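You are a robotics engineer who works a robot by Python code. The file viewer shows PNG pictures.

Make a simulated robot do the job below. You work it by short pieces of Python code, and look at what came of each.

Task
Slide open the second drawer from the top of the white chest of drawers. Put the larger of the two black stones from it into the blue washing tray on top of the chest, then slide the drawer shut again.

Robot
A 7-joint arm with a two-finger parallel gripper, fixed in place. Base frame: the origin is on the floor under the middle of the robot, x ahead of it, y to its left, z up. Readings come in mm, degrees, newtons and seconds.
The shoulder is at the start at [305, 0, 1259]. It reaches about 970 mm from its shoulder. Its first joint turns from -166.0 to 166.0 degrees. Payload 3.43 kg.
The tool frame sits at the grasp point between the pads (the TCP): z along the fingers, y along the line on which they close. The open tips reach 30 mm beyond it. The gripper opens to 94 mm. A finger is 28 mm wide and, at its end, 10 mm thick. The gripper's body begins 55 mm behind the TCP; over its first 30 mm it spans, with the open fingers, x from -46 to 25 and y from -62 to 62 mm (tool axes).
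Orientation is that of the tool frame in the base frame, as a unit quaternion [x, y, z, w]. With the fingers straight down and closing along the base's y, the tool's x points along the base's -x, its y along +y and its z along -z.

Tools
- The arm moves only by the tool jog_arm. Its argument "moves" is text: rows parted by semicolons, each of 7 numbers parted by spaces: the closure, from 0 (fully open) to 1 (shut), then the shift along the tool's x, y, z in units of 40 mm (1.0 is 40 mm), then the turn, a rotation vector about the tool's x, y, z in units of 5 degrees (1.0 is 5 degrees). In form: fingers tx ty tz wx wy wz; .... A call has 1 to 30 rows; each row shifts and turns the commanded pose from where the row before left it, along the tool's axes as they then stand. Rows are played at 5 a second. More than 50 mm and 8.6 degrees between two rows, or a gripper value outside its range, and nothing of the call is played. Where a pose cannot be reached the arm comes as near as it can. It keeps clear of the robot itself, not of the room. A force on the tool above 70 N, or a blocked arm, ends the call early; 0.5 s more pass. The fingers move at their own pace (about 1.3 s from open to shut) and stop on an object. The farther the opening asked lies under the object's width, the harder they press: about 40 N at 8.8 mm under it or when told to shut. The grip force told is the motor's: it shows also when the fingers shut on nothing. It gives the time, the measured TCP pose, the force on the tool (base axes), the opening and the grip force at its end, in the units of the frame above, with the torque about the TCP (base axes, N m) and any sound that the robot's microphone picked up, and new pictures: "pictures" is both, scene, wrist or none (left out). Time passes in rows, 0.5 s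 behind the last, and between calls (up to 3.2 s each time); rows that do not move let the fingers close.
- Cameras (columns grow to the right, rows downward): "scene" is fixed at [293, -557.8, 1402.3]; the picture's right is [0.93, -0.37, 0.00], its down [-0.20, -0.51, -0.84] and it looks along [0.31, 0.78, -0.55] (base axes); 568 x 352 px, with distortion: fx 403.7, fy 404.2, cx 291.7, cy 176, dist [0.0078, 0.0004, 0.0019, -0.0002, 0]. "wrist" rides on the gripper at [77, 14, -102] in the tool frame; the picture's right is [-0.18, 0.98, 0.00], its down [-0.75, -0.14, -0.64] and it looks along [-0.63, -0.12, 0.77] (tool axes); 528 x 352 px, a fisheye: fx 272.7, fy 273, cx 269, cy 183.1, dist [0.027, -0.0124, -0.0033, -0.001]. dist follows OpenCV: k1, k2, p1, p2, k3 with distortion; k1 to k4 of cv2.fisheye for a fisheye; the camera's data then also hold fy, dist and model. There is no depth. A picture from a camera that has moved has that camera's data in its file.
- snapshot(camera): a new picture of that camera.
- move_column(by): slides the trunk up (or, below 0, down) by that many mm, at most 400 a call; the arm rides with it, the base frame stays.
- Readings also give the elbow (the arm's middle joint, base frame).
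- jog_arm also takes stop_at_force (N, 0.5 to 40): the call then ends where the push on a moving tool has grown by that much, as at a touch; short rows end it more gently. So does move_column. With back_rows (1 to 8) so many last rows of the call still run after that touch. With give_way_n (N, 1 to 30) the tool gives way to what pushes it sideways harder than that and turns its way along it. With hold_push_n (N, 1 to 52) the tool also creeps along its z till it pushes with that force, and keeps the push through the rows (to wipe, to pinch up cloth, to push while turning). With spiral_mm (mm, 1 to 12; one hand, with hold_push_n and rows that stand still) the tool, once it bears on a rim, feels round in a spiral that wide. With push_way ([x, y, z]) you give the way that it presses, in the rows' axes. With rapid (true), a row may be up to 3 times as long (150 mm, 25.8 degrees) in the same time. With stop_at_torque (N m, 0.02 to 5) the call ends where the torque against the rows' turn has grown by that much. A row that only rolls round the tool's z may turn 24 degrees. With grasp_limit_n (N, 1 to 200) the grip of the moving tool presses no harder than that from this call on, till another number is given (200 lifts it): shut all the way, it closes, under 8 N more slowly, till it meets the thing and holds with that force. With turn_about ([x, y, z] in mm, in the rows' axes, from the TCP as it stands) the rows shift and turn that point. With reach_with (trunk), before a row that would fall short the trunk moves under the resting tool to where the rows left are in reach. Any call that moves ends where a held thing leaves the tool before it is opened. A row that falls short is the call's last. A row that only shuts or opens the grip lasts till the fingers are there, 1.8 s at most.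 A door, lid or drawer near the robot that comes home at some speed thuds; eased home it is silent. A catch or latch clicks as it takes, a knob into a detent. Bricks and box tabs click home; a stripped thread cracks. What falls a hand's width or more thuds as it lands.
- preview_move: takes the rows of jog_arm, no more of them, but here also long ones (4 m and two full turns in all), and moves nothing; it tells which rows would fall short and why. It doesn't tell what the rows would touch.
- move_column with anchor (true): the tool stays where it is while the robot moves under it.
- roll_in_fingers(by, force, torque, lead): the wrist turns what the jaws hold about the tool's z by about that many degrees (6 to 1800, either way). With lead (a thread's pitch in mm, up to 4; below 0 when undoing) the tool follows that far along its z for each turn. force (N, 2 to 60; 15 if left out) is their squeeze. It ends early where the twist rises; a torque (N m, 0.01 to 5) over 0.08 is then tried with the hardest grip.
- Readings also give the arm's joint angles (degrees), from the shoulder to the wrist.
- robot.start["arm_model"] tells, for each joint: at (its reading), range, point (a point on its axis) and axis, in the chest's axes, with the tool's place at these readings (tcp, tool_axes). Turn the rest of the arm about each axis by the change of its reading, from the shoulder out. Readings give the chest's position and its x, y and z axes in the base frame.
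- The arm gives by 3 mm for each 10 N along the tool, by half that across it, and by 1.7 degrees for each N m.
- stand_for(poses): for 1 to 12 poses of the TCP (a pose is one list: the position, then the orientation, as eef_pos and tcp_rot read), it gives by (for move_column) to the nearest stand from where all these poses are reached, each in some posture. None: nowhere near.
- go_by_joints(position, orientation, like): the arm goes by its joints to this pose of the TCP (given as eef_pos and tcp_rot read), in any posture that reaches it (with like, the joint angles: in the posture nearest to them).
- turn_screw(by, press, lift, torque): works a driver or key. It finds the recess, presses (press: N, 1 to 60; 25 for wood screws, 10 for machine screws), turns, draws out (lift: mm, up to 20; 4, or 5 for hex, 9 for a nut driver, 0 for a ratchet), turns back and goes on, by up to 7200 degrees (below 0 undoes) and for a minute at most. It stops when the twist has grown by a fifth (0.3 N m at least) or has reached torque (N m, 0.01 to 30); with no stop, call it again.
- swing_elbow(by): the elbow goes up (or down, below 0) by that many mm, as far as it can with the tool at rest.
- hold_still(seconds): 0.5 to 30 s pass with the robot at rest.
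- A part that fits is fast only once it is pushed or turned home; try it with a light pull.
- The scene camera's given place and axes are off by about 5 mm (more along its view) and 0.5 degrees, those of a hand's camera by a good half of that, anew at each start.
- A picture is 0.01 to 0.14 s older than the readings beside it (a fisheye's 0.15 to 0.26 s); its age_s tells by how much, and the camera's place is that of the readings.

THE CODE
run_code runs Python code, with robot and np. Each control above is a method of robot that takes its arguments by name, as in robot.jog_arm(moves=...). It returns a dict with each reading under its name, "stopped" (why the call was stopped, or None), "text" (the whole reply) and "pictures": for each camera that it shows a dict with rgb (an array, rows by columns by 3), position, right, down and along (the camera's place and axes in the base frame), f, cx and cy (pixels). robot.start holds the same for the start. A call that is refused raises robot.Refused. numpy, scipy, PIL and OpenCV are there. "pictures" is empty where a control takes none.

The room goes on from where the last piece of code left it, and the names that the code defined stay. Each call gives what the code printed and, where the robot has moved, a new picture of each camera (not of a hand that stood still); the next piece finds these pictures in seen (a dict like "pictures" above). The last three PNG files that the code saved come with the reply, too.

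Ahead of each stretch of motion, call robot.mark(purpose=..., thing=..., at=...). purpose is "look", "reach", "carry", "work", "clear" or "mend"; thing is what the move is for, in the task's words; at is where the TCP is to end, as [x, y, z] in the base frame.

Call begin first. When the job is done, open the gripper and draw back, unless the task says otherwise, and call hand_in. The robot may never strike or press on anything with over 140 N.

Request:
begin()

```text
The code runs in /workdir/runs/start0.
clock: 0.0
eef_pos: [290.0, 412.7, 1042.6]
tcp_rot: [0.0, 1.0, -0.001, -0.001]
ft_force: [0.2, 0.2, -0.2]
ft_torque: [0.02, 0.01, 0.01]
width: 94.0
grip_force: 0.1
joint angles: [-34.7, 82.7, -87.0, 126.9, -94.1, 96.8, -18.8]
elbow: [611.5, 258.9, 1210.5]
trunk travel left (down, up): [-374.0, 116.0]
chest position: [306.7, 2.0, 1257.8]
chest axes: [[1.0, 0.0, -0.0013], [0.0, 1.0, -0.001], [0.0013, 0.001, 1.0]]
at 0 s; pictures: scene, wrist
```

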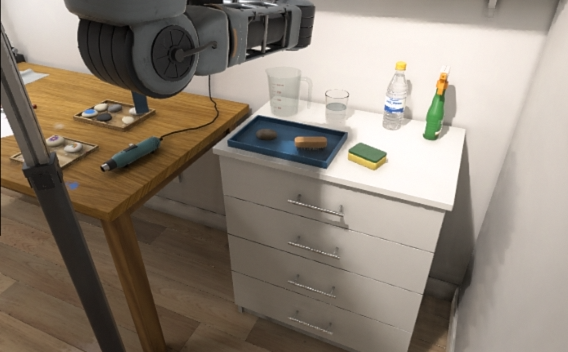

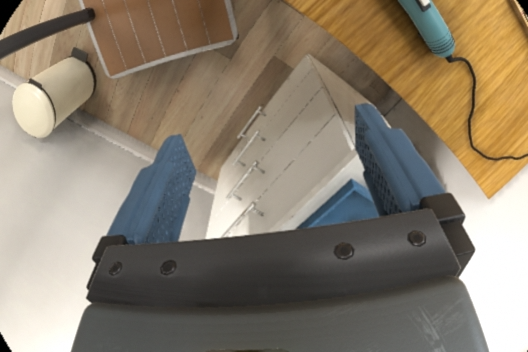

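```python
import cv2, json
from PIL import Image
print(robot.start.keys())
print(robot.start['arm_model'])
for k,v in robot.start['pictures'].items():
    print(k,{a:b for a,b in v.items() if a!='rgb'})
S0=robot.start['pictures']['scene'];W0=robot.start['pictures']['wrist']
def save(p,name,box=None,s=3):
    im=Image.fromarray(p['rgb'] if isinstance(p,dict) else p)
    if box: im=im.crop(box)
    im=im.resize((int(im.width*s),int(im.height*s)),Image.BICUBIC); im.save(name)
save(S0,'a.png',s=3);save(W0,'b.png',s=3);save(S0,'c.png',(200,100,480,352),5)
```

```text
dict_keys(['stopped', 'text', 'clock', 'eef_pos', 'tcp_rot', 'ft_force', 'ft_torque', 'width', 'grip_force', 'joint angles', 'elbow', 'trunk travel left (down, up)', 'chest position', 'chest axes', 'pictures', 'arm_model'])
{'at': [-34.66, 82.68, -87.02, 126.93, -94.1, 96.78, -18.85], 'range': [[-164.0, 164.0], [-84.0, 124.0], [-147.0, 147.0], [2.0, 147.0], [-164.0, 164.0], [-115.0, 115.0], [-172.0, 172.0]], 'point': [[-1.8, -1.4, 101.2], [-1.6, -1.3, 1.2], [97.0, 66.9, -14.0], [305.1, 258.1, -47.4], [210.0, 331.8, -36.8], [-18.4, 409.7, -8.4], [-18.2, 409.7, -78.4]], 'axis': [[0.0013, 0.001, -1.0], [0.5686, -0.8226, -0.0001], [0.816, 0.5641, -0.1258], [0.133, 0.0286, 0.9907], [-0.9399, 0.3208, 0.1169], [-0.3231, -0.9464, -0.0015], [0.0016, 0.001, -1.0]], 'slides': [False, False, False, False, False, False, False], 'tcp': [-18.0, 409.9, -213.4], 'tool_axes': [[-1.0, 0.0001, -0.0016], [0.0001, 1.0, 0.001], [0.0016, 0.001, -1.0]]}
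scene {'position': array([ 293. , -557.8, 1402.3]), 'right': array([ 0.9293, -0.3693,  0.    ]), 'down': array([-0.2028, -0.5104, -0.8356]), 'along': array([ 0.3086,  0.7766, -0.5493]), 'f': 403.7, 'cx': 291.7, 'cy': 176.0, 'fy': 404.2, 'dist': array([ 0.0078,  0.0004,  0.0019, -0.0002,  0.    ]), 'model': 'radial', 'age_s': 0.133}
wrist {'position': array([ 213.9,  428.1, 1144.4]), 'right': array([ 0.1845,  0.9828, -0.0012]), 'down': array([ 0.7546, -0.1409,  0.6409]), 'along': array([ 0.6297, -0.1191, -0.7676]), 'f': 272.7, 'cx': 269.0, 'cy': 183.1, 'fy': 273.0, 'dist': array([ 0.027 , -0.0124, -0.0033, -0.001 ]), 'model': 'fisheye', 'age_s': 0.248}
at 0 s; pictures: a.png, b.png, c.png
```

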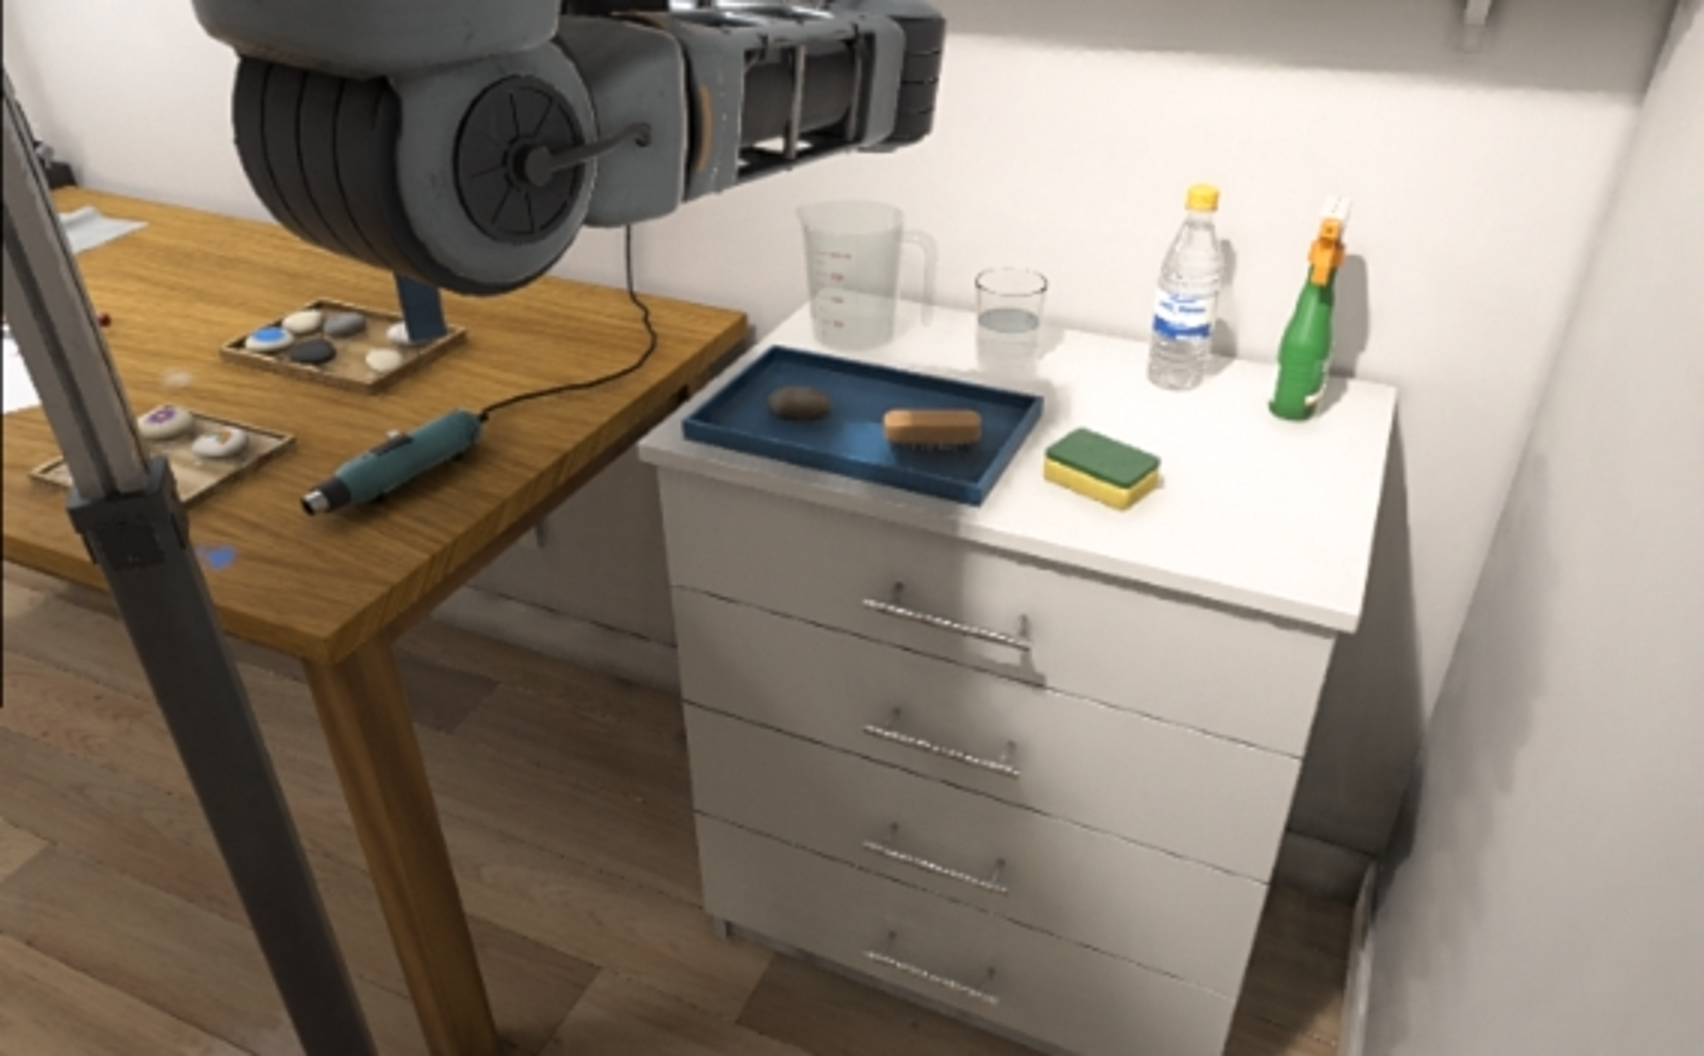

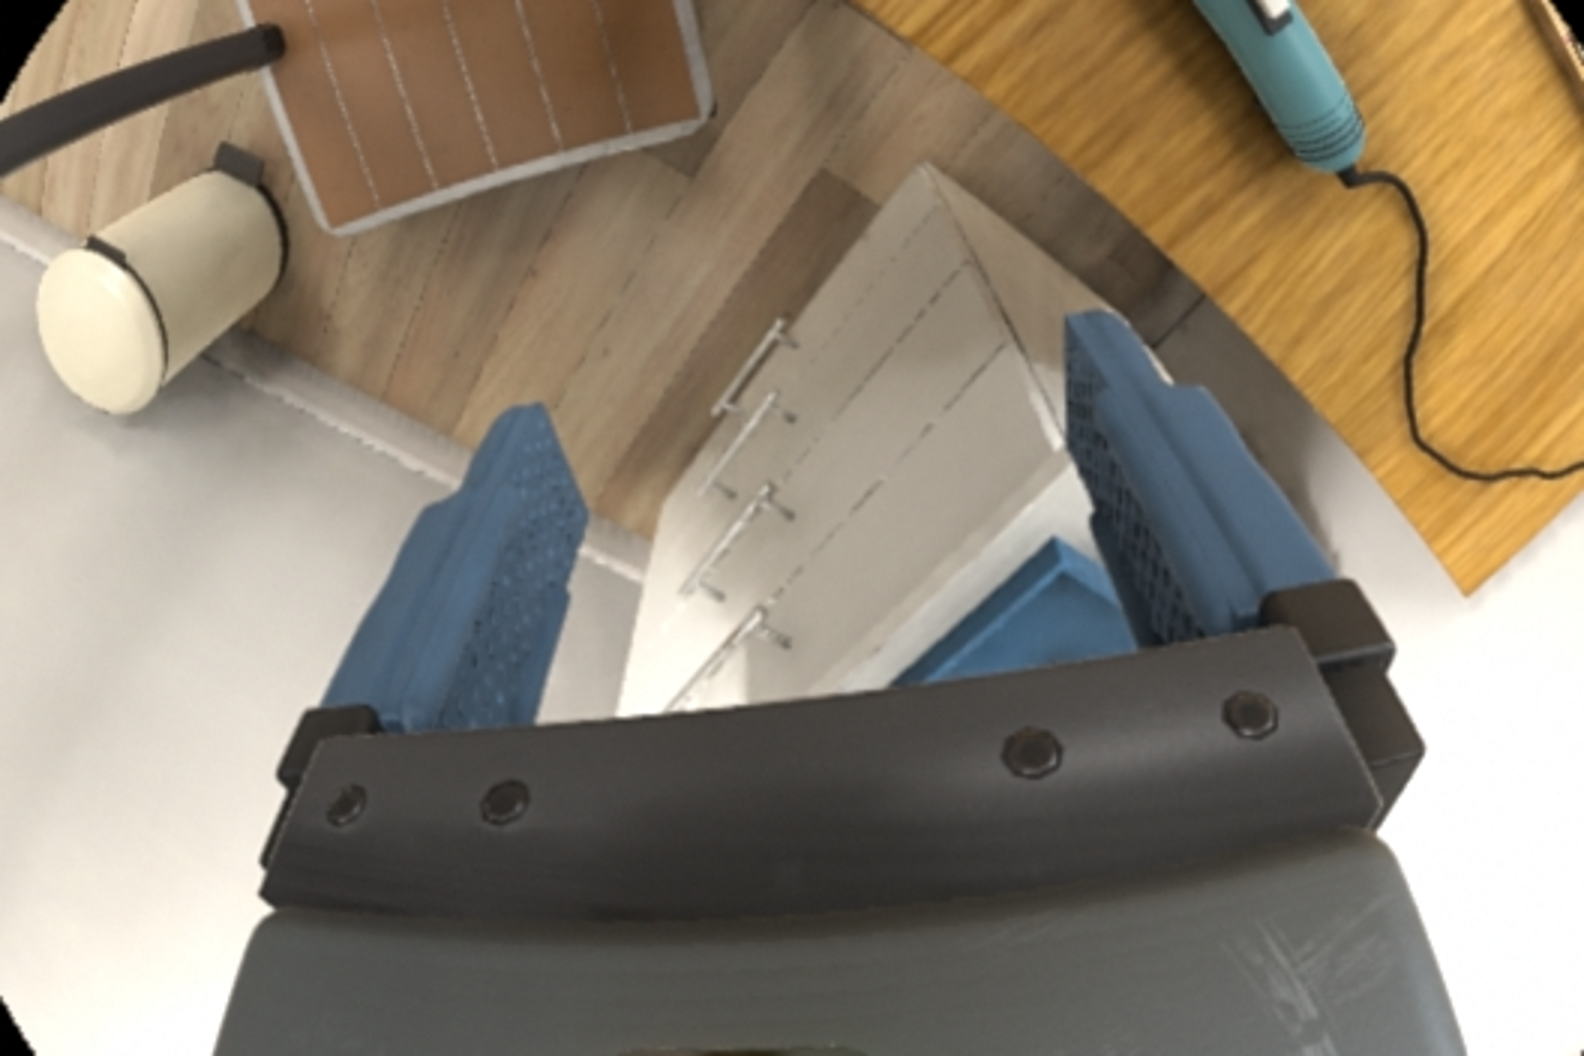

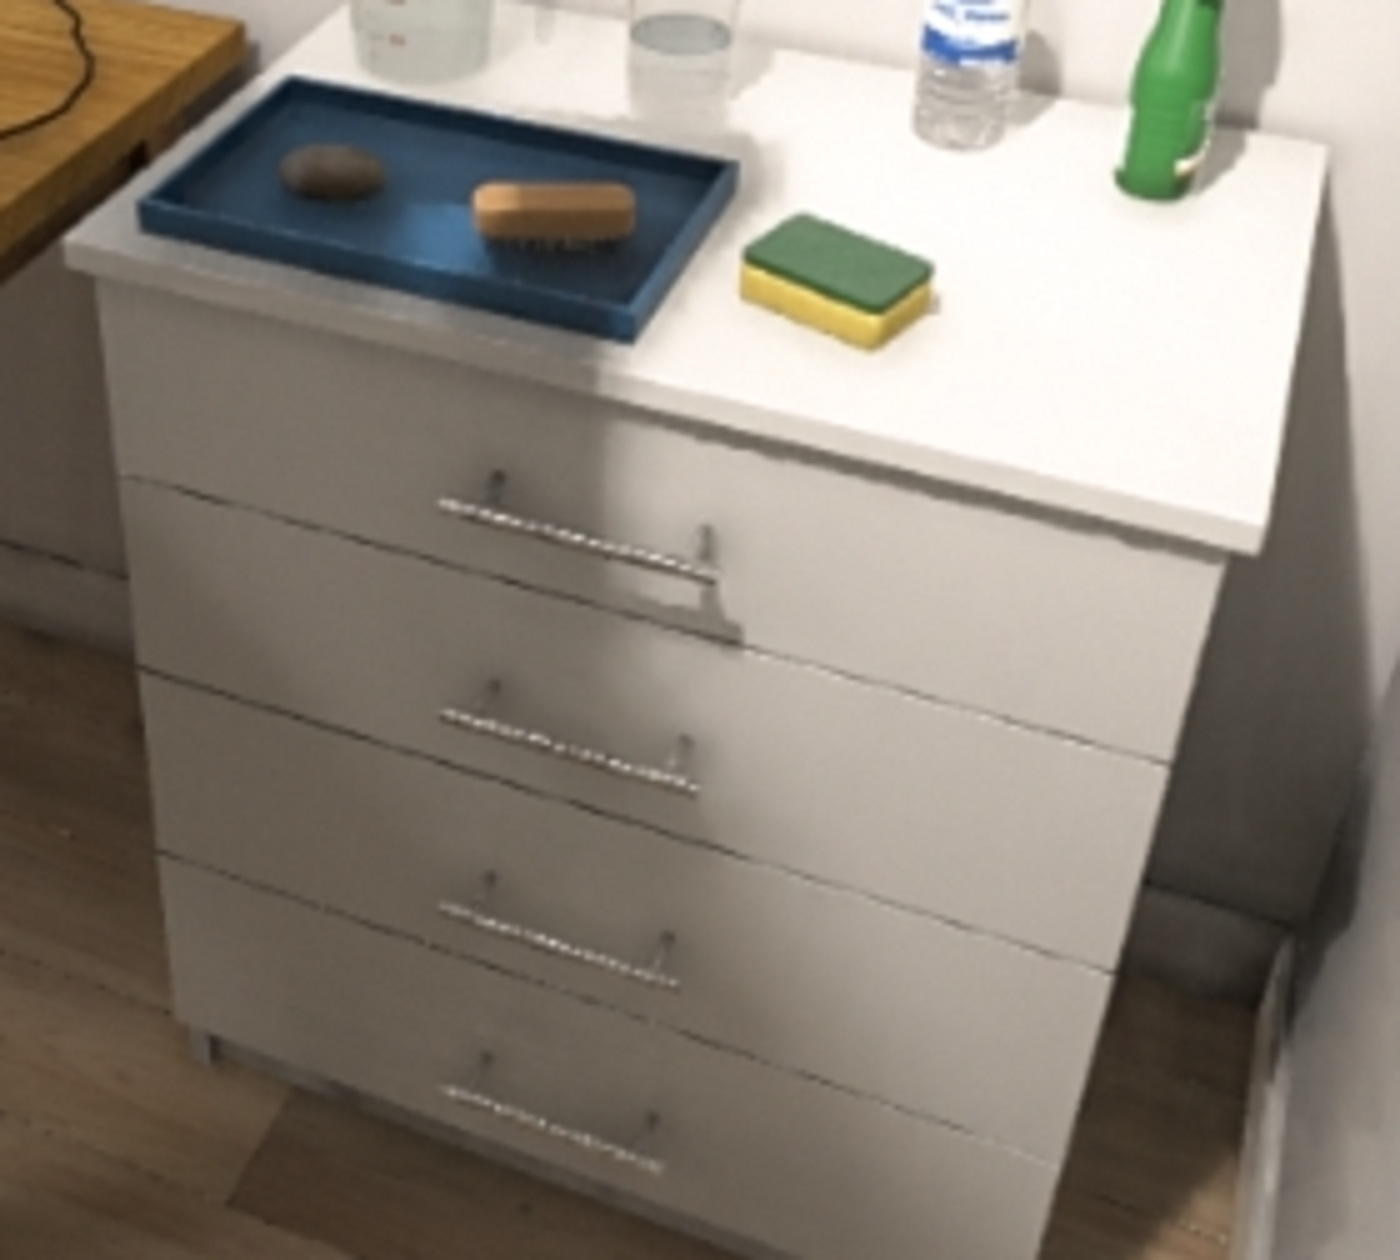

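```python
from scipy.spatial.transform import Rotation as Rot
def ray(p,u,v):
    K=np.array([[p['f'],0,p['cx']],[0,p['fy'],p['cy']],[0,0,1.]])
    pt=np.array([[[u,v]]],float)
    if p['model']=='fisheye': n=cv2.fisheye.undistortPoints(pt,K,np.array(p['dist'],float))[0,0]
    else: n=cv2.undistortPoints(pt,K,np.array(p['dist'],float))[0,0]
    d=n[0]*np.array(p['right'])+n[1]*np.array(p['down'])+np.array(p['along'])
    return np.array(p['position'],float),d/np.linalg.norm(d)
def proj(p,X):
    X=np.atleast_2d(np.array(X,float))-p['position']
    c=np.stack([X@p['right'],X@p['down'],X@p['along']],1)
    K=np.array([[p['f'],0,p['cx']],[0,p['fy'],p['cy']],[0,0,1.]])
    if p['model']=='fisheye': return cv2.fisheye.projectPoints(c[None],np.zeros(3),np.zeros(3),K,np.array(p['dist'],float))[0][0]
    return cv2.projectPoints(c,np.zeros(3),np.zeros(3),K,np.array(p['dist'],float))[0][:,0]
def tri(*obs):
    A=np.zeros((3,3));b=np.zeros(3);rs=[ray(*o) for o in obs]
    for o,d in rs:
        M=np.eye(3)-np.outer(d,d);A+=M;b+=M@o
    X=np.linalg.solve(A,b)
    return X.round(1),[round(float(np.linalg.norm(np.cross(X-o,d))),1) for o,d in rs]
def onz(p,u,v,z):
    o,d=ray(p,u,v);return (o+d*(z-o[2])/d[2]).round(1)
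def Z(u,v,s,x0=0,y0=0): return (x0+(u+.5)/s-.5,y0+(v+.5)/s-.5)
save(W0,'b.png',(200,90,390,245),8);save(S0,'c.png',(270,180,360,345),8)
pairs={'h1L':((863,602),(762,608)),'p1L':((898,585),(787,642)),'h2L':((865,728),(770,485)),'h2R':((1019,773),(684,592)),
'p2L':((897,711),(790,515)),'p2R':((1012,745),(720,597)),'h3L':((864,843),(775,393)),'h3R':((1007,891),(700,492)),'h4L':((865,953),(782,320)),'h4R':((998,1001),(713,412)),
'trayFL':((683,423),(1058,570)),'botL':((722,937),(925,163))}
for k,(a,b) in pairs.items(): print(k,tri((S0,*Z(*a,3)),(W0,*Z(*b,3))))
```

```text
h1L (array([625.9, 315.5, 703.3]), [0.9, 0.9])
p1L (array([666.3, 326.7, 703.9]), [2.0, 2.0])
h2L (array([627.2, 315.1, 541.7]), [0.4, 0.4])
h2R (array([745.1, 200. , 538.5]), [2.3, 2.3])
p2L (array([666.4, 326.2, 541.1]), [2.1, 2.1])
p2R (array([755.5, 235.6, 541.3]), [2.1, 2.1])
h3L (array([625. , 314.1, 373.2]), [0.1, 0.1])
h3R (array([742.7, 199.3, 367.4]), [2.0, 2.0])
h4L (array([625.5, 316.4, 181.1]), [0.8, 0.8])
h4R (array([741.8, 197.3, 182.6]), [2.5, 2.5])
trayFL (array([509.3, 506.1, 827.9]), [1.5, 1.5])
botL (array([497.4, 537.4,   8.6]), [1.7, 1.7])
at 0 s; pictures: b.png, c.png
```

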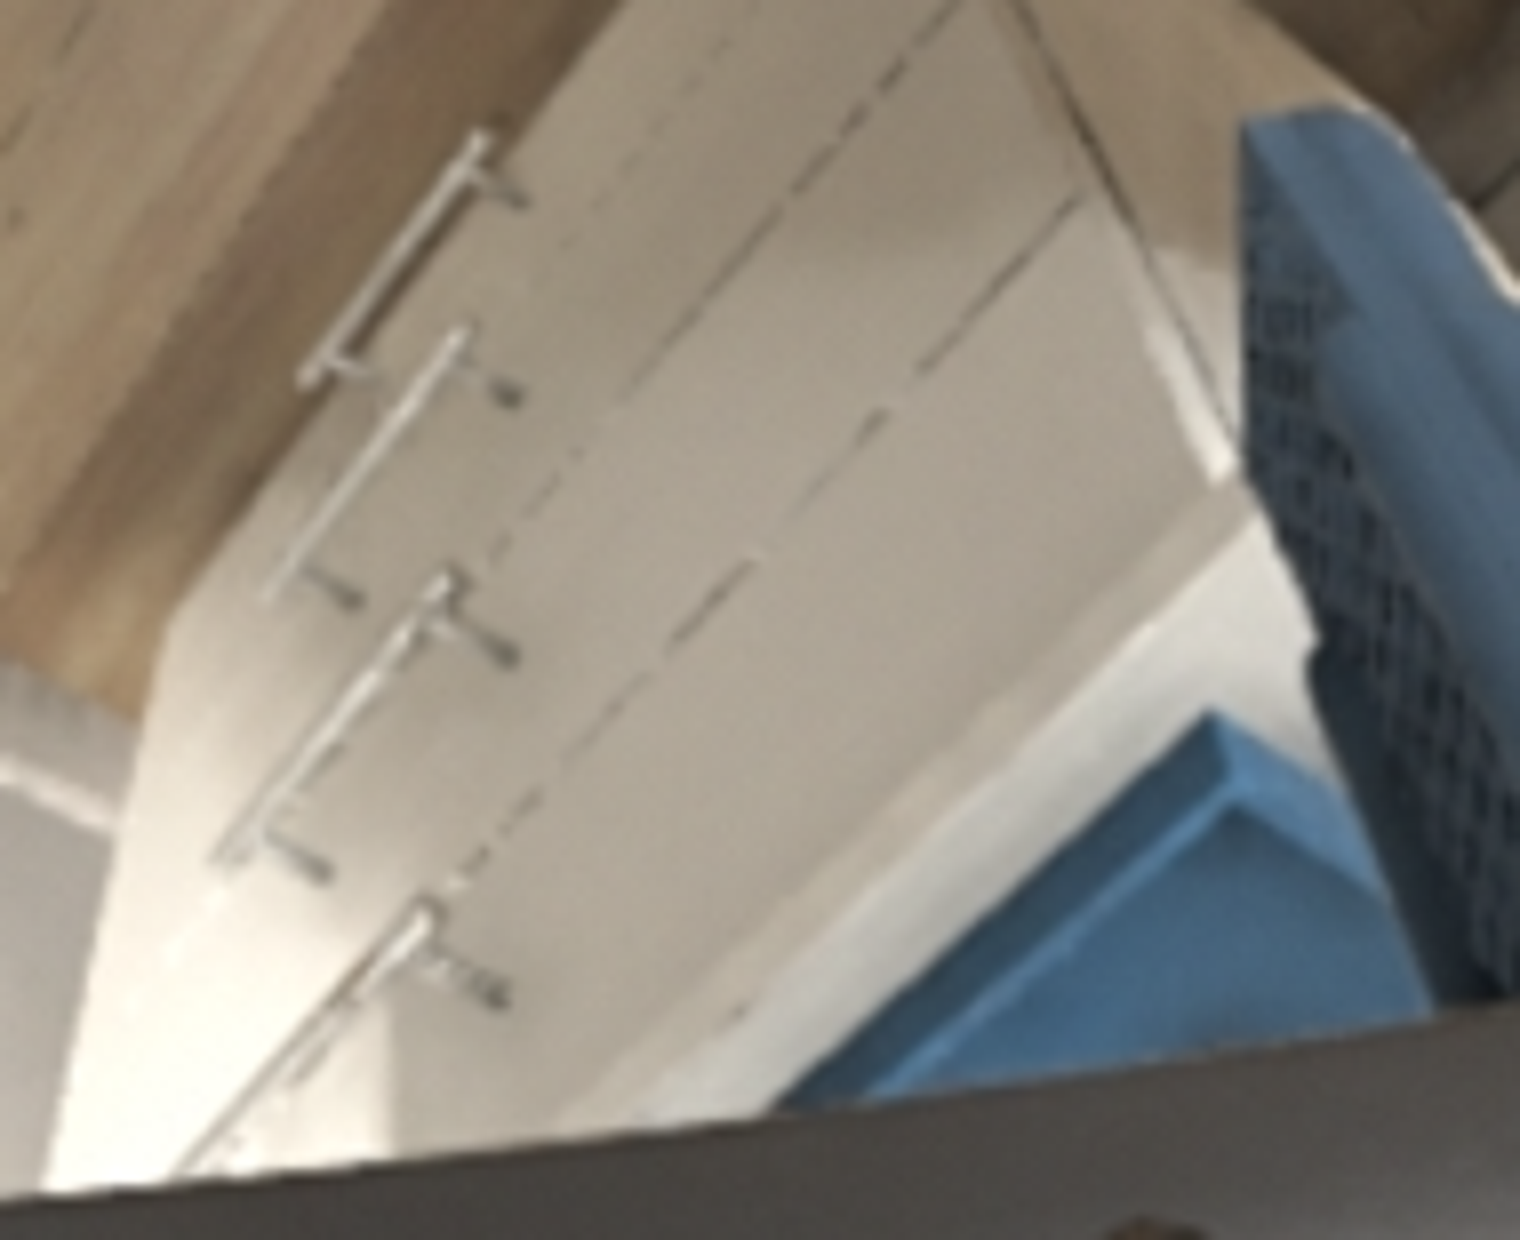

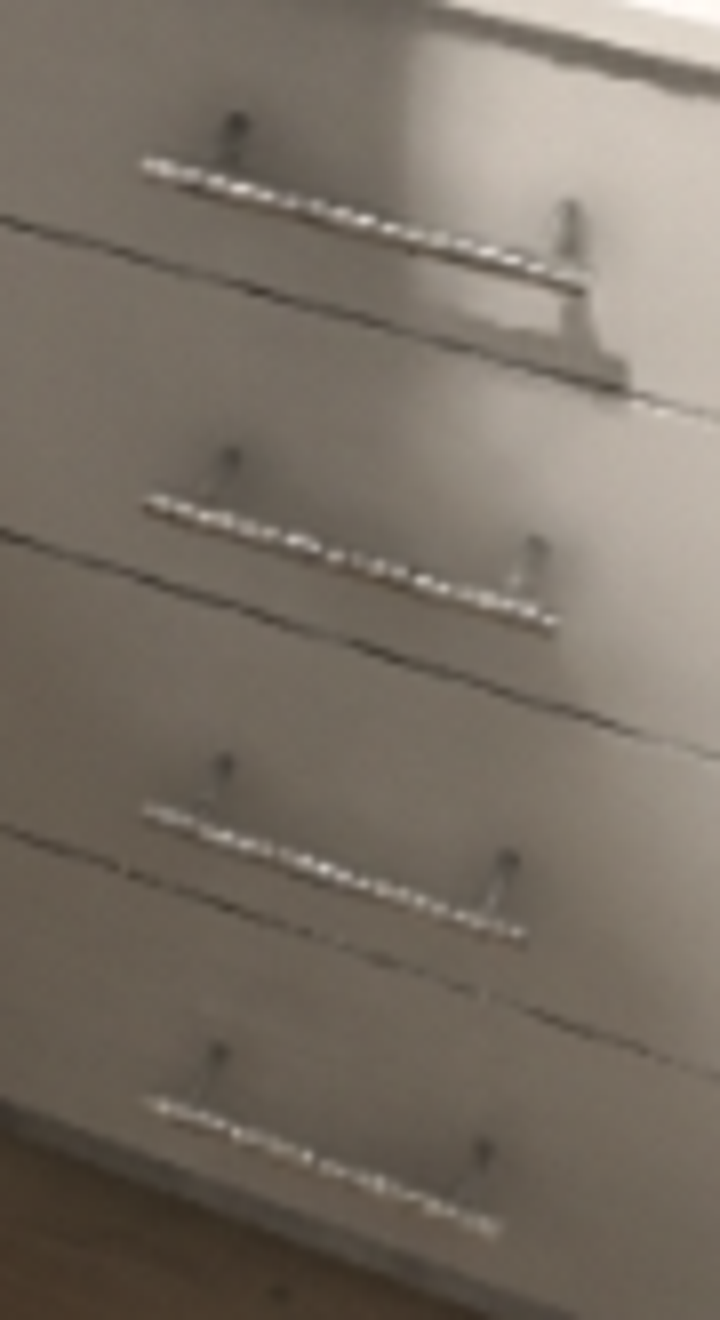

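```python
print('tray bottom FL',tri((S0,*Z(140,232,5,200,100)),(W0,*Z(1213,708,8,200,90))))
print('tray top FL',tri((S0,*Z(139,203,5,200,100)),(W0,*Z(1232,778,8,200,90))))
zt=808
for k,a in {'FL':(66,240),'FR':(1264,524),'BR':(1328,146)}.items(): print(k,onz(S0,*Z(*a,5,200,100),zt))
for k,a in {'tFL':(139,203),'tFR':(634,316),'tBR':(740,160),'tBL':(290,75)}.items(): print(k,onz(S0,*Z(*a,5,200,100),828))
for k,a in {'stone':(332,172),'brushL':(474,205),'brushR':(636,205)}.items(): print(k,onz(S0,*Z(*a,5,200,100),828))
print('table corner',tri((S0,*Z(746,316,3)),(W0,*Z(1466,597,3))))
print('heat gun end',tri((S0,*Z(484,415,3)),(W0,*Z(1348,175,3))))
print('table near corner',onz(S0,*Z(328,640,3),750))
for a in [(335,235),(712,120),(245,20),(250,260),(0,200),(640,540)]: print('floor',a,onz(W0,*Z(*a,3),0))
for a in [(1375,870),(1345,1050)]: print('floor',a,onz(S0,*Z(*a,3),80))
print(robot.start['text'])
```

```text
tray bottom FL (array([507.7, 510.4, 805.3]), [1.1, 1.1])
tray top FL (array([508.8, 509.6, 825.6]), [0.9, 0.9])
FL [464.2 514.  808. ]
FR [942.3  23.3 808. ]
BR [1255.7  334.3  808. ]
tFL [508.8 506.4 828. ]
tFR [727.7 280.  828. ]
tBR [870.  423.4 828. ]
tBL [647.8 646.3 828. ]
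stone [629.  501.8 828. ]
brushL [694.2 430.  828. ]
brushR [784.2 394.2 828. ]
table corner (array([686.6, 901.8, 753.6]), [0.4, 0.4])
heat gun end (array([325.6, 676.3, 785.7]), [3.0, 3.0])
table near corner [158.  377.9 750. ]
floor (335, 235) [ 386.5 -358.1    0. ]
floor (712, 120) [384.5 262.6   0. ]
floor (245, 20) [   2.2 -376.7    0. ]
floor (250, 260) [ 369.9 -540.7    0. ]
floor (0, 200) [    6.4 -1114.7     0. ]
floor (640, 540) [1072.3  -46.7    0. ]
floor (1375, 870) [1362.7  256.    80. ]
floor (1345, 1050) [1139.7   49.3   80. ]
clock: 0.0
eef_pos: [290.0, 412.7, 1042.6]
tcp_rot: [0.0, 1.0, -0.001, -0.001]
ft_force: [0.2, 0.2, -0.2]
ft_torque: [0.02, 0.01, 0.01]
width: 94.0
grip_force: 0.1
joint angles: [-34.7, 82.7, -87.0, 126.9, -94.1, 96.8, -18.8]
elbow: [611.5, 258.9, 1210.5]
trunk travel left (down, up): [-374.0, 116.0]
chest position: [306.7, 2.0, 1257.8]
chest axes: [[1.0, 0.0, -0.0013], [0.0, 1.0, -0.001], [0.0013, 0.001, 1.0]]
at 0 s; pictures: none, as the robot has not moved
```

```python
from scipy.spatial.transform import Slerp
ang=np.radians(44.7)
n=np.array([np.cos(ang),np.sin(ang),0]);e=np.array([np.sin(ang),-np.cos(ang),0]);up=np.array([0,0,1.])
def C(a,b,z): return a*n+b*e+z*up
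def toC(X): X=np.array(X,float);return np.array([X@n,X@e,X[2]]).round(1)
def Rzy(z,y):
    z=np.array(z,float);z/=np.linalg.norm(z);y=np.array(y,float);y=y-z*(y@z);y/=np.linalg.norm(y)
    return Rot.from_matrix(np.stack([np.cross(y,z),y,z],1))
def Rh(p):
    p=np.radians(p);return Rzy(n*np.cos(p)-up*np.sin(p),up*np.cos(p)+n*np.sin(p))
last=robot.start
def cur(): return np.array(last['eef_pos'],float),Rot.from_quat(last['tcp_rot'])
def plan(wps,g0,start=None,vmax=42,wmax=7,blend=60,ramp=3):
    """wps: list of (pos,rot,closure); returns dense poses, corners rounded"""
    p0,r0=start or cur()
    P=[p0]+[np.array(w[0],float) for w in wps];R=[r0]+[w[1] for w in wps];G=[g0]+[w[2] for w in wps]
    T=[0]
    for i in range(1,len(P)):
        T.append(T[-1]+max(np.linalg.norm(P[i]-P[i-1])/vmax,np.degrees((R[i-1].inv()*R[i]).magnitude())/wmax,1e-3))
    T=np.array(T);P=np.array(P);sl=Slerp(T,Rot.concatenate(R))
    def at(t):
        h=min(blend/vmax,t,T[-1]-t);ts=np.clip(np.linspace(t-h,t+h,15),0,T[-1])
        return np.array([np.interp(ts,T,P[:,k]).mean() for k in range(3)]),sl(ts).mean(),float(np.interp(t,T,G))
    N=int(np.ceil(T[-1]))
    while True:
        v=np.array([min(1,(i+1)/(ramp+1),(N-i)/(ramp+1)) for i in range(N)])
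        if v.sum()>=T[-1]: break
        N+=1
    ts=np.clip(np.cumsum(v)/v.sum()*T[-1],0,T[-1])
    return [(p0,r0,g0)]+[at(t) for t in ts]
def rows(ps):
    out=[]
    for (p0,r0,_),(p1,r1,g) in zip(ps[:-1],ps[1:]):
        d=r0.inv().apply(p1-p0)/40;w=np.degrees((r0.inv()*r1).as_rotvec())/5
        out.append(' '.join('%.4f'%x for x in [g,*d,*w]))
    return out
def jog(rs,**k):
    global last
    last=robot.jog_arm(moves='; '.join(rs),**k);print(last['text']);print('C',toC(last['eef_pos']));return last
H=np.array([686,257.5,540.]);print(toC(H),toC([666.4,326.2,541]),toC([755.5,235.6,541]),toC([464.2,514,808]),toC([942.3,23.3,808]))
RH=Rh(30);zH=RH.apply([0,0,1])
ps=plan([(H-zH*150,RH,.5),(H-zH*75,RH,.5)],0)
rs=rows(ps);print(len(rs))
print(robot.preview_move(moves='; '.join(rs)))
ps2=ps+[(H-zH*12,RH,.5),(H-zH*12-n*100,RH,1),(H-zH*12-n*200,RH,1),(H-zH*12-n*300,RH,1),(H-zH*70-n*300,RH,.5)]
print(robot.preview_move(moves='; '.join(rows(ps2))))
```

```text
[668.7 299.5 540. ] [703.1 236.9 541. ] [702.7 364.  541. ] [691.5 -38.8 808. ] [686.2 646.2 808. ]
19
{'stopped': None, 'text': 'would fall short: row 9, 10, 11, 12, 13, 14, 15, 16, 17 (row 9: joint 3, 5 at its end (1 is at the shoulder); short by 29.0 mm and 4.0 degrees; another posture of the arm reaches the last pose; with reach_with the robot looks for a place from which the rows are in reach)', 'would fall short': 'row 9, 10, 11, 12, 13, 14, 15, 16, 17 (row 9: joint 3, 5 at its end (1 is at the shoulder); short by 29.0 mm and 4.0 degrees; another posture of the arm reaches the last pose; with reach_with the robot looks for a place from which the rows are in reach)', 'pictures': {}}
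{'stopped': None, 'text': 'would fall short: row 9, 10, 11, 12, 13, 14, 15, 16, 17, 18, 19, 20, 21, 22, 23, 24 (row 9: joint 3, 5 at its end (1 is at the shoulder); short by 29.0 mm and 4.0 degrees; another posture of the arm reaches the last pose; with reach_with the robot looks for a place from which the rows are in reach)', 'would fall short': 'row 9, 10, 11, 12, 13, 14, 15, 16, 17, 18, 19, 20, 21, 22, 23, 24 (row 9: joint 3, 5 at its end (1 is at the shoulder); short by 29.0 mm and 4.0 degrees; another posture of the arm reaches the last pose; with reach_with the robot looks for a place from which the rows are in reach)', 'pictures': {}}
at 0 s; pictures: scene, wrist
```

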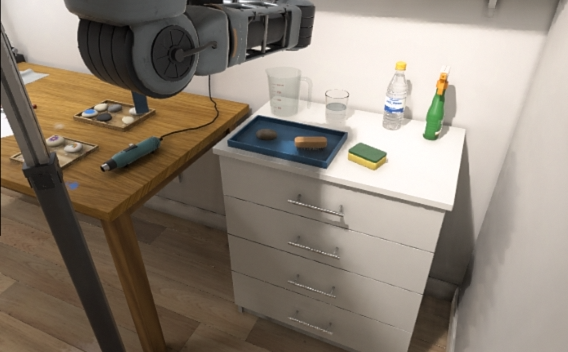

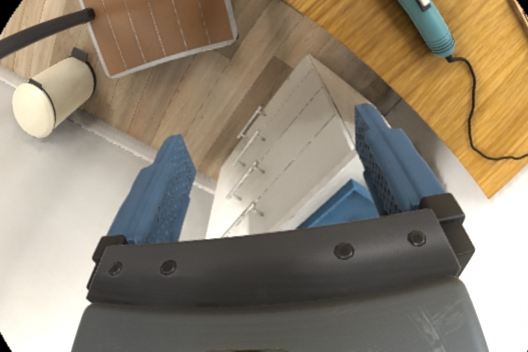

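```python
AM=robot.start['arm_model'];q0=np.array(AM['at']);QR=np.array(AM['range']);PT=np.array(AM['point']);AX=np.array(AM['axis']);AX/=np.linalg.norm(AX,axis=1)[:,None]
TA=np.array(AM['tool_axes']).T
CH=np.array(robot.start['chest position']);CA=np.array(robot.start['chest axes']).T
def fk(q,dz=0):
    R=np.eye(3);t=np.zeros(3);pts=[];axs=[]
    for i in range(7):
        pts.append(R@PT[i]+t);axs.append(R@AX[i])
        Ri=Rot.from_rotvec(AX[i]*np.radians(q[i]-q0[i])).as_matrix()
        t=R@(PT[i]-Ri@PT[i])+t;R=R@Ri
    o=CH+[0,0,dz]
    return CA@(R@np.array(AM['tcp'])+t)+o,Rot.from_matrix(CA@R@TA),np.array(pts)@CA.T+o,np.array(axs)@CA.T
print(fk(q0)[0],fk(q0)[1].as_quat())
def ik(p,r,q,dz=0,it=60,center=0.0):
    q=np.array(q,float)
    for k in range(it):
        x,R,pts,axs=fk(q,dz)
        err=np.r_[(p-x)/300,(r*R.inv()).as_rotvec()]
        J=np.r_[np.cross(axs,x-pts).T/300,axs.T]
        Ji=J.T@np.linalg.inv(J@J.T+1e-3*np.eye(6))
        dq=Ji@err
        if center and k<it-5:
            u=(q-QR.mean(1))/(np.diff(QR)[:,0]/2);dq+=(np.eye(7)-Ji@J)@(-center*u**3)
        m=np.abs(dq).max()
        if m>.3:dq*=.3/m
        q=np.clip(q+np.degrees(dq),QR[:,0],QR[:,1])
        if not center and np.linalg.norm(err)<1e-3:break
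    return q,np.linalg.norm(err)
np.set_printoptions(suppress=True,precision=1,linewidth=160)
q=q0
for p,r,g in ps:
    q,er=ik(p,r,q);print(q,round(er,3),toC(fk(q)[2][3]))
rng=np.random.default_rng(0)
flip=Rot.from_rotvec([0,0,np.pi])
for nm,R_ in (('A',RH),('B',RH*flip)):
    sols=[]
    for i in range(40):
        q,er=ik(H-zH*12,R_,rng.uniform(QR[:,0],QR[:,1]),it=120,center=.3)
        if er<3e-3 and not any(np.abs(q-s).max()<15 for s in sols): sols.append(q)
    for s in sols: print(nm,s,toC(fk(s)[2][3]))
```

```text
[ 288.42258  411.6866  1044.0135 ] [ 4.99249164e-05  9.99999988e-01 -3.26099482e-08  1.50024606e-04]
[-34.4  82.5 -87.1 126.7 -94.2  96.7 -19.3] 0.0 [ 617.5  246.9 1208.6]
[-33.3  82.1 -88.3 128.1 -96.1  96.2 -18.5] 0.0 [ 616.2  255.1 1204.7]
[ -30.9   81.2  -90.7  130.7 -100.3   95.5  -16.8] 0.0 [ 613.1  271.4 1196.8]
[ -27.3   79.8  -94.7  134.2 -106.9   94.4  -14.5] 0.0 [ 606.6  295.7 1184.8]
[ -22.3   78.  -100.9  138.2 -116.7   93.1  -11.8] 0.0 [ 594.9  328.  1168.3]
[ -17.3   76.3 -108.1  141.  -127.4   91.8   -9.5] 0.0 [ 579.2  360.1 1151.8]
[ -12.1   74.7 -115.9  142.6 -138.9   90.1   -7.5] 0.0 [ 559.6  391.6 1136.2]
[  -6.8   73.2 -124.2  142.9 -150.8   87.9   -5.6] 0.0 [ 536.4  421.8 1122. ]
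[  -1.6   72.  -132.3  141.7 -162.5   85.    -3.5] 0.0 [ 510.6  449.4 1109.4]
[ -10.8   81.5 -145.4  139.6 -164.    79.6   18.6] 0.176 [ 556.4  415.1 1167.7]
[  -8.5   79.3 -147.   136.7 -164.    79.9   23.8] 0.281 [ 544.4  426.9 1151.9]
[  -6.    76.9 -147.   133.3 -164.    79.8   28.7] 0.387 [ 531.   438.1 1135.9]
[  -8.8   76.5 -147.   129.5 -164.    80.6   39.9] 0.49 [ 540.7  422.1 1132.9]
[ -16.7   76.8 -147.   125.4 -164.    83.5   56.1] 0.626 [ 566.9  376.2 1135.5]
[ -23.7   76.  -147.   121.3 -164.    86.8   70.7] 0.798 [ 582.5  331.4 1130.2]
[ -26.7   74.1 -147.   116.1 -164.    88.    79.9] 0.933 [ 583.7  310.6 1116.9]
[ -26.3   71.7 -147.   109.3 -164.    85.7   83.4] 0.993 [ 577.   311.4 1101.3]
[ -25.4   69.7 -147.   103.4 -164.    82.5   84.2] 1.009 [ 570.2  315.4 1088.9]
[ -24.5   68.5 -147.    99.  -164.    79.1   83.3] 0.999 [ 565.   319.5 1080.9]
[ -24.2   67.8 -147.    96.7 -164.    77.5   83. ] 0.995 [ 562.6  320.4 1076.7]
A [-102.3   29.3  131.7   69.2   52.5  -49.7  -26.1] [335.6  82.1 895.2]
A [ 39.5 -13.9 -44.9  69.2  70.3 -29.7  -9.2] [237.7 142.1 861.4]
A [  73.9  -27.2  -49.3   69.2 -125.    47.2  156.3] [320.7  86.3 889.3]
A [ -97.7  -15.1   46.8   69.2 -125.4   -0.8 -131.6] [192.6 294.1 863.2]
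A [  82.2   15.1 -133.1   69.2 -122.8   -0.8 -134.1] [192.7 294.5 863.2]
A [-31.   -8.    3.3  69.2  81.7 -15.    0.4] [199.8 212.1 854.8]
A [ -98.3   31.5  133.    69.2 -130.2   52.3  151.2] [351.9  79.8 901.8]
A [  34.8   37.2 -137.3   69.2  -67.4  -33.3 -143.8] [283.7 426.3 920.9]
A [  82.4   15.  -133.3   69.2   53.2    0.8   49.7] [192.6 293.8 863.1]
A [-97.2 -14.9  46.6  69.2  44.3   0.7  58.5] [192.5 293.  862.9]
A [  67.    20.3 -129.7   69.2   92.6    8.6   20.9] [202.1 333.7 872.8]
B [  56.    25.5 -130.1   69.2  -80.8  -16.    24.4] [218.7 367.9 884.8]
B [  84.9   14.4 -134.2   69.3  137.7   -0.6  144. ] [192.  288.7 862.1]
B [-95.1 -14.4  45.8  69.3 136.6  -0.6 145. ] [192.  288.6 862.1]
B [101.8 -42.6 -37.1  69.2  33.4 -64.5 135.2] [438.6  95.7 941.7]
B [  48.6   29.5 -131.8   69.2  103.6   21.8 -152. ] [236.4 391.  895.6]
B [  -9.8   -8.3  -13.    69.2 -101.    18.3   -1.6] [205.8 195.3 855. ]
B [-95.4 -14.4  45.9  69.2 -33.9   0.6 -44.3] [192.1 289.1 862.2]
B [-50.5  -8.5  18.1  69.2 -95.8  11.9   2.1] [195.6 228.5 855.2]
B [  84.5   14.5 -134.    69.2  -27.8    0.5  -50.4] [192.1 289.5 862.3]
at 0 s; pictures: none, as the robot has not moved
```

```python
def sim(ps,q,every=2):
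    for i,(p,r,g) in enumerate(ps):
        q,er=ik(p,r,q)
        if i%every==0 or i==len(ps)-1: print(i,toC(p),q,round(er,3),'elb',toC(fk(q)[2][3]))
    return q
def jpath(qa,qb):
    a=fk(qa)[0];b=fk(qb)[0];d=(b-a)/np.linalg.norm(b-a)
    for t in np.linspace(0,1,11):
        x,R,pts,_=fk(qa+(qb-qa)*t)
        print(round(t,1),'tcp',toC(x),'wrist',toC(pts[5]),'elb',toC(pts[3]),'dev',round(np.linalg.norm(np.cross(x-a,d))))
PRE=H-zH*85
for seed in ([-15,-10,-10,75,0,0,100],[20,-15,-35,75,40,-15,40],[40,-14,-45,70,70,-30,-9]):
    qp,er=ik(PRE,RH,seed);print('pre',qp,er)
    jpath(q0,qp)
    ps=plan([(H-zH*12,RH,.5),(H-zH*12-n*300,RH,.5),(H-zH*12-n*350,RH,.5),(C(400,300,760),Rzy(-up,-e),.5),(C(560,300,700),Rzy(-up,-e),.5),(C(560,300,500),Rzy(-up,-e),.5),(C(560,300,900),Rzy(-up,-e),.5),(C(790,150,900),Rzy(-up,-e),.5)],0,start=(PRE,RH),blend=10)
    sim(ps,qp,4)
```

```text
pre [-75.  -23.8  26.5  85.    3.6  -3.9  98.3] 0.0007069753624245418
0.0 tcp [ 494.6  -89.8 1044. ] wrist [ 494.5  -89.8 1249. ] elb [ 617.7  245.4 1209.7] dev 0
0.1 tcp [ 433.2 -164.2 1088.4] wrist [ 510.7 -106.4 1269.2] elb [ 605.3  216.9 1144. ] dev 55
0.2 tcp [ 402.8 -212.6 1160. ] wrist [ 539.7 -109.8 1272.8] elb [ 580.   191.4 1081. ] dev 66
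0.3 tcp [ 419.1 -232.7 1233.8] wrist [ 576.7 -102.9 1252.3] elb [ 542.7  171.2 1022.3] dev 38
0.4 tcp [ 483.5 -227.1 1278.9] wrist [ 613.2  -87.3 1203.7] elb [494.7 158.4 969.7] dev 57
0.5 tcp [ 580.  -199.4 1268.7] wrist [ 639.3  -62.6 1128. ] elb [437.7 154.7 924.9] dev 138
0.6 tcp [ 678.9 -151.2 1190.7] wrist [ 645.5  -26.6 1031.3] elb [374.  161.5 889.6] dev 212
0.7 tcp [ 746.9  -80.  1052. ] wrist [625.4  24.8 924.4] elb [306.3 179.4 865.8] dev 249
0.8 tcp [758.4  18.2 879.3] wrist [577.5  95.3 821.2] elb [238.1 208.4 855. ] dev 229
0.9 tcp [704.5 145.9 710.3] wrist [505.4 187.2 736.8] elb [172.6 247.6 858.3] dev 144
1.0 tcp [595.1 299.5 582.5] wrist [417.5 299.5 684.8] elb [113.5 295.  876.4] dev 0
0 [595.1 299.5 582.5] [-75.  -23.8  26.5  85.    3.6  -3.9  98.3] 0.0 elb [113.5 295.  876.4]
4 [626.6 299.5 546. ] [-85.2 -17.6  35.7  72.8   4.5   1.1  97.3] 0.0 elb [162.7 290.7 865.5]
8 [458.9 299.5 546. ] [-63.1 -34.8  15.1  83.5   4.8   9.9  95.6] 0.0 elb [ 31.9 286.5 906.8]
12 [310.8 299.5 551.8] [-59.  -48.9   9.8  85.2   4.   21.5  94.4] 0.0 elb [-50.5 289.  965.2]
16 [335.3 299.6 609. ] [-78.4 -58.   13.3 106.4  -0.8  -5.6  92.1] 0.0 elb [ -45.1  400.  1013.6]
20 [359.8 299.8 666.3] [-105.3  -66.4   18.1  122.5    5.2  -31.9   89.3] 0.0 elb [  53.8  528.5 1063.9]
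24 [384.4 299.9 723.5] [-131.7  -74.7   25.5  132.9   21.3  -53.    83.6] 0.0 elb [ 214.4  593.5 1118.8]
28 [456.8 300.  738.7] [-152.7  -79.    35.7  128.1   41.8  -59.4   75.7] 0.0 elb [ 359.2  577.2 1150.8]
32 [560.  300.  642.6] [-164.   -69.9   40.3  101.6   51.6  -50.7   64.4] 0.001 elb [ 419.3  522.5 1092.6]
36 [560. 300. 525.] [-163.5  -53.4   42.6   79.2   48.9  -46.1   51.6] 0.0 elb [388.  469.9 996.1]
40 [560.  300.  692.7] [-157.2  -69.8   46.8  109.2   51.9  -60.5   60.1] 0.0 elb [ 384.4  543.9 1094.9]
44 [560.  300.  860.3] [-153.5  -84.    59.8  128.5   65.4  -70.9   63.1] 0.001 elb [ 377.8  580.3 1197.4]
48 [667.1 230.1 900. ] [-164.   -68.8   81.8  115.1   67.4  -91.9   57.6] 0.066 elb [ 433.7  520.9 1108.4]
52 [781.2 155.7 900. ] [-164.   -66.8   90.    98.    67.   -93.1   56.1] 0.694 elb [ 432.5  517.9 1100.6]
53 [790. 150. 900.] [-164.   -67.3   90.    96.9   67.4  -92.6   56.3] 0.743 elb [ 433.   518.9 1103.5]
pre [ -7.2 -19.2  -8.   85.   67.6 -26.3   6.2] 0.0008625656197158045
0.0 tcp [ 494.6  -89.8 1044. ] wrist [ 494.5  -89.8 1249. ] elb [ 617.7  245.4 1209.7] dev 0
0.1 tcp [ 447.1 -129.  1077. ] wrist [ 541.3  -75.5 1251. ] elb [ 602.6  262.3 1144.9] dev 40
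0.2 tcp [ 444.  -156.2 1151.8] wrist [ 592.5  -46.6 1241.2] elb [ 576.4  275.7 1083. ] dev 35
0.3 tcp [ 500.4 -150.5 1236.5] wrist [ 641.9   -3.7 1215.3] elb [ 540.3  284.2 1025.6] dev 86
0.4 tcp [ 606.3  -98.  1289.5] wrist [ 682.2   50.9 1170.9] elb [495.5 286.7 974.2] dev 208
0.5 tcp [ 728.5   -1.5 1276.6] wrist [ 705.8  112.6 1107.9] elb [443.4 282.4 930.4] dev 332
0.6 tcp [ 824.2  118.1 1186.1] wrist [ 705.7  175.5 1028.9] elb [385.9 270.5 895.5] dev 407
0.7 tcp [ 859.1  228.8 1034. ] wrist [677.3 232.3 939.2] elb [325.  251.  870.7] dev 402
0.8 tcp [821.5 301.8 857. ] wrist [618.5 275.9 845.9] elb [263.  224.1 857.1] dev 313
0.9 tcp [724.6 323.2 696.6] wrist [530.4 299.8 758. ] elb [202.1 190.5 855.4] dev 167
1.0 tcp [595.1 299.5 582.5] wrist [417.6 299.4 685. ] elb [144.6 151.4 866. ] dev 0
0 [595.1 299.5 582.5] [ -7.2 -19.2  -8.   85.   67.6 -26.3   6.2] 0.0 elb [144.6 151.4 866. ]
4 [626.6 299.5 546. ] [ -7.7 -12.4 -11.1  72.8  79.3 -21.5  -4.4] 0.0 elb [182.7 178.6 857.4]
8 [458.9 299.5 546. ] [ -5.3 -29.2   3.7  83.5  88.1 -37.1 -20.7] 0.0 elb [ 90.  112.6 888.6]
12 [310.8 299.5 551.8] [ -6.7 -39.2  18.   85.3  94.9 -51.2 -31.9] 0.0 elb [ 32.   84.6 923.5]
16 [335.3 299.6 609. ] [-19.9 -44.1  17.8 106.4  64.7 -50.4 -12.7] 0.0 elb [-17.9 118.3 944. ]
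20 [359.8 299.8 666.3] [-29.  -42.6  17.7 122.5  37.9 -67.5  -1.6] 0.0 elb [-22.  159.3 937.4]
24 [384.4 299.9 723.5] [-41.7 -35.9  18.4 132.9  19.9 -91.7  -1.9] 0.0 elb [ 10.6 215.6 911.2]
28 [456.8 300.  738.7] [ -53.5  -21.2   20.7  128.1    7.7 -108.    -8.2] 0.0 elb [109.3 244.8 870.3]
32 [560.  300.  642.6] [-55.8  -7.   22.3 101.6   2.6 -95.1 -10.8] 0.0 elb [207.3 231.1 854.9]
36 [560. 300. 525.] [-55.6  -3.6  22.9  79.2   1.4 -75.9 -12.4] 0.0 elb [230.9 226.9 854.8]
40 [560.  300.  692.7] [ -55.7   -6.6   22.6  109.2    2.6 -103.1  -10.9] 0.0 elb [209.9 230.8 854.8]
44 [560.  300.  860.3] [ -56.1    3.9   26.4  129.6   -2.4 -115.   -16.6] 0.383 elb [281.8 218.8 859.6]
48 [667.1 230.1 900. ] [ -99.6   50.1   84.   115.   -54.3 -110.1  -51.4] 0.0 elb [ 428.1  -18.4 1003.6]
52 [781.2 155.7 900. ] [ -93.7   58.    77.1   91.5  -57.6 -101.7  -35.3] 0.0 elb [ 473.2  -22.1 1052.9]
53 [790. 150. 900.] [ -93.    58.6   76.6   89.3  -57.8 -101.   -34. ] 0.001 elb [ 477.5  -21.  1057. ]
pre [ 37.  -24.9 -28.3  85.   60.6 -43.6  -8.3] 1.4894472394113778e-05
0.0 tcp [ 494.6  -89.8 1044. ] wrist [ 494.5  -89.8 1249. ] elb [ 617.7  245.4 1209.7] dev 0
0.1 tcp [ 466.8 -113.9 1064. ] wrist [ 559.4  -53.  1236.5] elb [ 596.3  291.1 1139.8] dev 23
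0.2 tcp [ 488.7 -130.7 1127.8] wrist [ 619.7    1.9 1213.2] elb [ 558.6  327.3 1073.5] dev 24
0.3 tcp [ 569.9 -106.2 1200.6] wrist [ 667.6   72.4 1176.6] elb [ 508.4  349.9 1012.9] dev 130
0.4 tcp [ 686.5  -18.5 1238.3] wrist [ 695.8  152.5 1125.7] elb [450.2 355.9 960. ] dev 274
0.5 tcp [ 792.   124.4 1207.7] wrist [ 699.1  233.5 1061.1] elb [389.2 343.9 916.5] dev 397
0.6 tcp [ 843.   281.8 1101.4] wrist [675.5 304.4 985.4] elb [331.  314.1 883.8] dev 447
0.7 tcp [823.2 399.6 943.3] wrist [627.4 354.1 903.4] elb [280.7 268.4 863.1] dev 404
0.8 tcp [750.5 438.6 777.2] wrist [561.2 373.1 821. ] elb [242.8 210.  855.2] dev 283
0.9 tcp [663. 395. 648.] wrist [487.2 355.3 745.7] elb [220.5 143.5 860.6] dev 132
1.0 tcp [595.1 299.5 582.5] wrist [417.6 299.4 685. ] elb [215.6  74.4 879.3] dev 0
0 [595.1 299.5 582.5] [ 37.  -24.9 -28.3  85.   60.6 -43.6  -8.3] 0.0 elb [215.6  74.4 879.3]
4 [626.6 299.5 546. ] [ 39.8 -18.4 -37.1  72.8  68.1 -36.  -13.2] 0.0 elb [231.3 114.9 867. ]
8 [458.9 299.5 546. ] [ 34.3 -29.8  -6.9  83.5  69.7 -58.2 -26.2] 0.0 elb [190.2  49.7 890.3]
12 [310.8 299.5 551.8] [ 29.  -32.7  15.3  85.3  72.  -75.2 -35. ] 0.0 elb [155.1  38.5 899.8]
16 [335.3 299.6 609. ] [ 20.5 -37.2  10.3 106.4  52.9 -76.2 -29.8] 0.0 elb [121.7  23.5 915.2]
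20 [359.8 299.8 666.3] [ 10.9 -37.4   4.4 122.5  31.3 -84.  -25.9] 0.0 elb [ 94.1  39.7 915.3]
24 [384.4 299.9 723.5] [ -1.  -32.6  -2.4 132.9   9.9 -98.2 -26.2] 0.0 elb [ 85.4  85.8 898.7]
28 [456.8 300.  738.7] [ -10.1  -19.8  -10.9  128.1   -3.9 -108.5  -25.6] 0.0 elb [138.8 150.9 867.1]
32 [560.  300.  642.6] [-11.1  -6.7 -17.3 101.6  -2.  -95.1 -16.6] 0.0 elb [215.2 198.8 854.7]
36 [560. 300. 525.] [-11.3  -3.4 -17.8  79.2  -1.1 -75.9 -15.4] 0.0 elb [234.8 211.3 854.8]
40 [560.  300.  692.7] [ -11.2   -6.4  -17.6  109.2   -2.  -103.1  -16.5] 0.0 elb [217.4 200.  854.6]
44 [560.  300.  860.3] [ -11.     3.7  -20.3  129.6    1.8 -115.   -12.2] 0.383 elb [277.  237.6 859.5]
48 [667.1 230.1 900. ] [  13.8   47.   -81.4  115.    51.7 -112.8   45.1] 0.0 elb [406.3 448.5 988.7]
52 [781.2 155.7 900. ] [  -8.7   54.4  -72.3   91.5   53.4 -105.2   44.7] 0.0 elb [ 509.7  380.5 1034.2]
53 [790. 150. 900.] [ -10.3   55.1  -71.8   89.3   53.6 -104.4   44.4] 0.001 elb [ 516.6  373.9 1038.5]
at 0 s; pictures: none, as the robot has not moved
```

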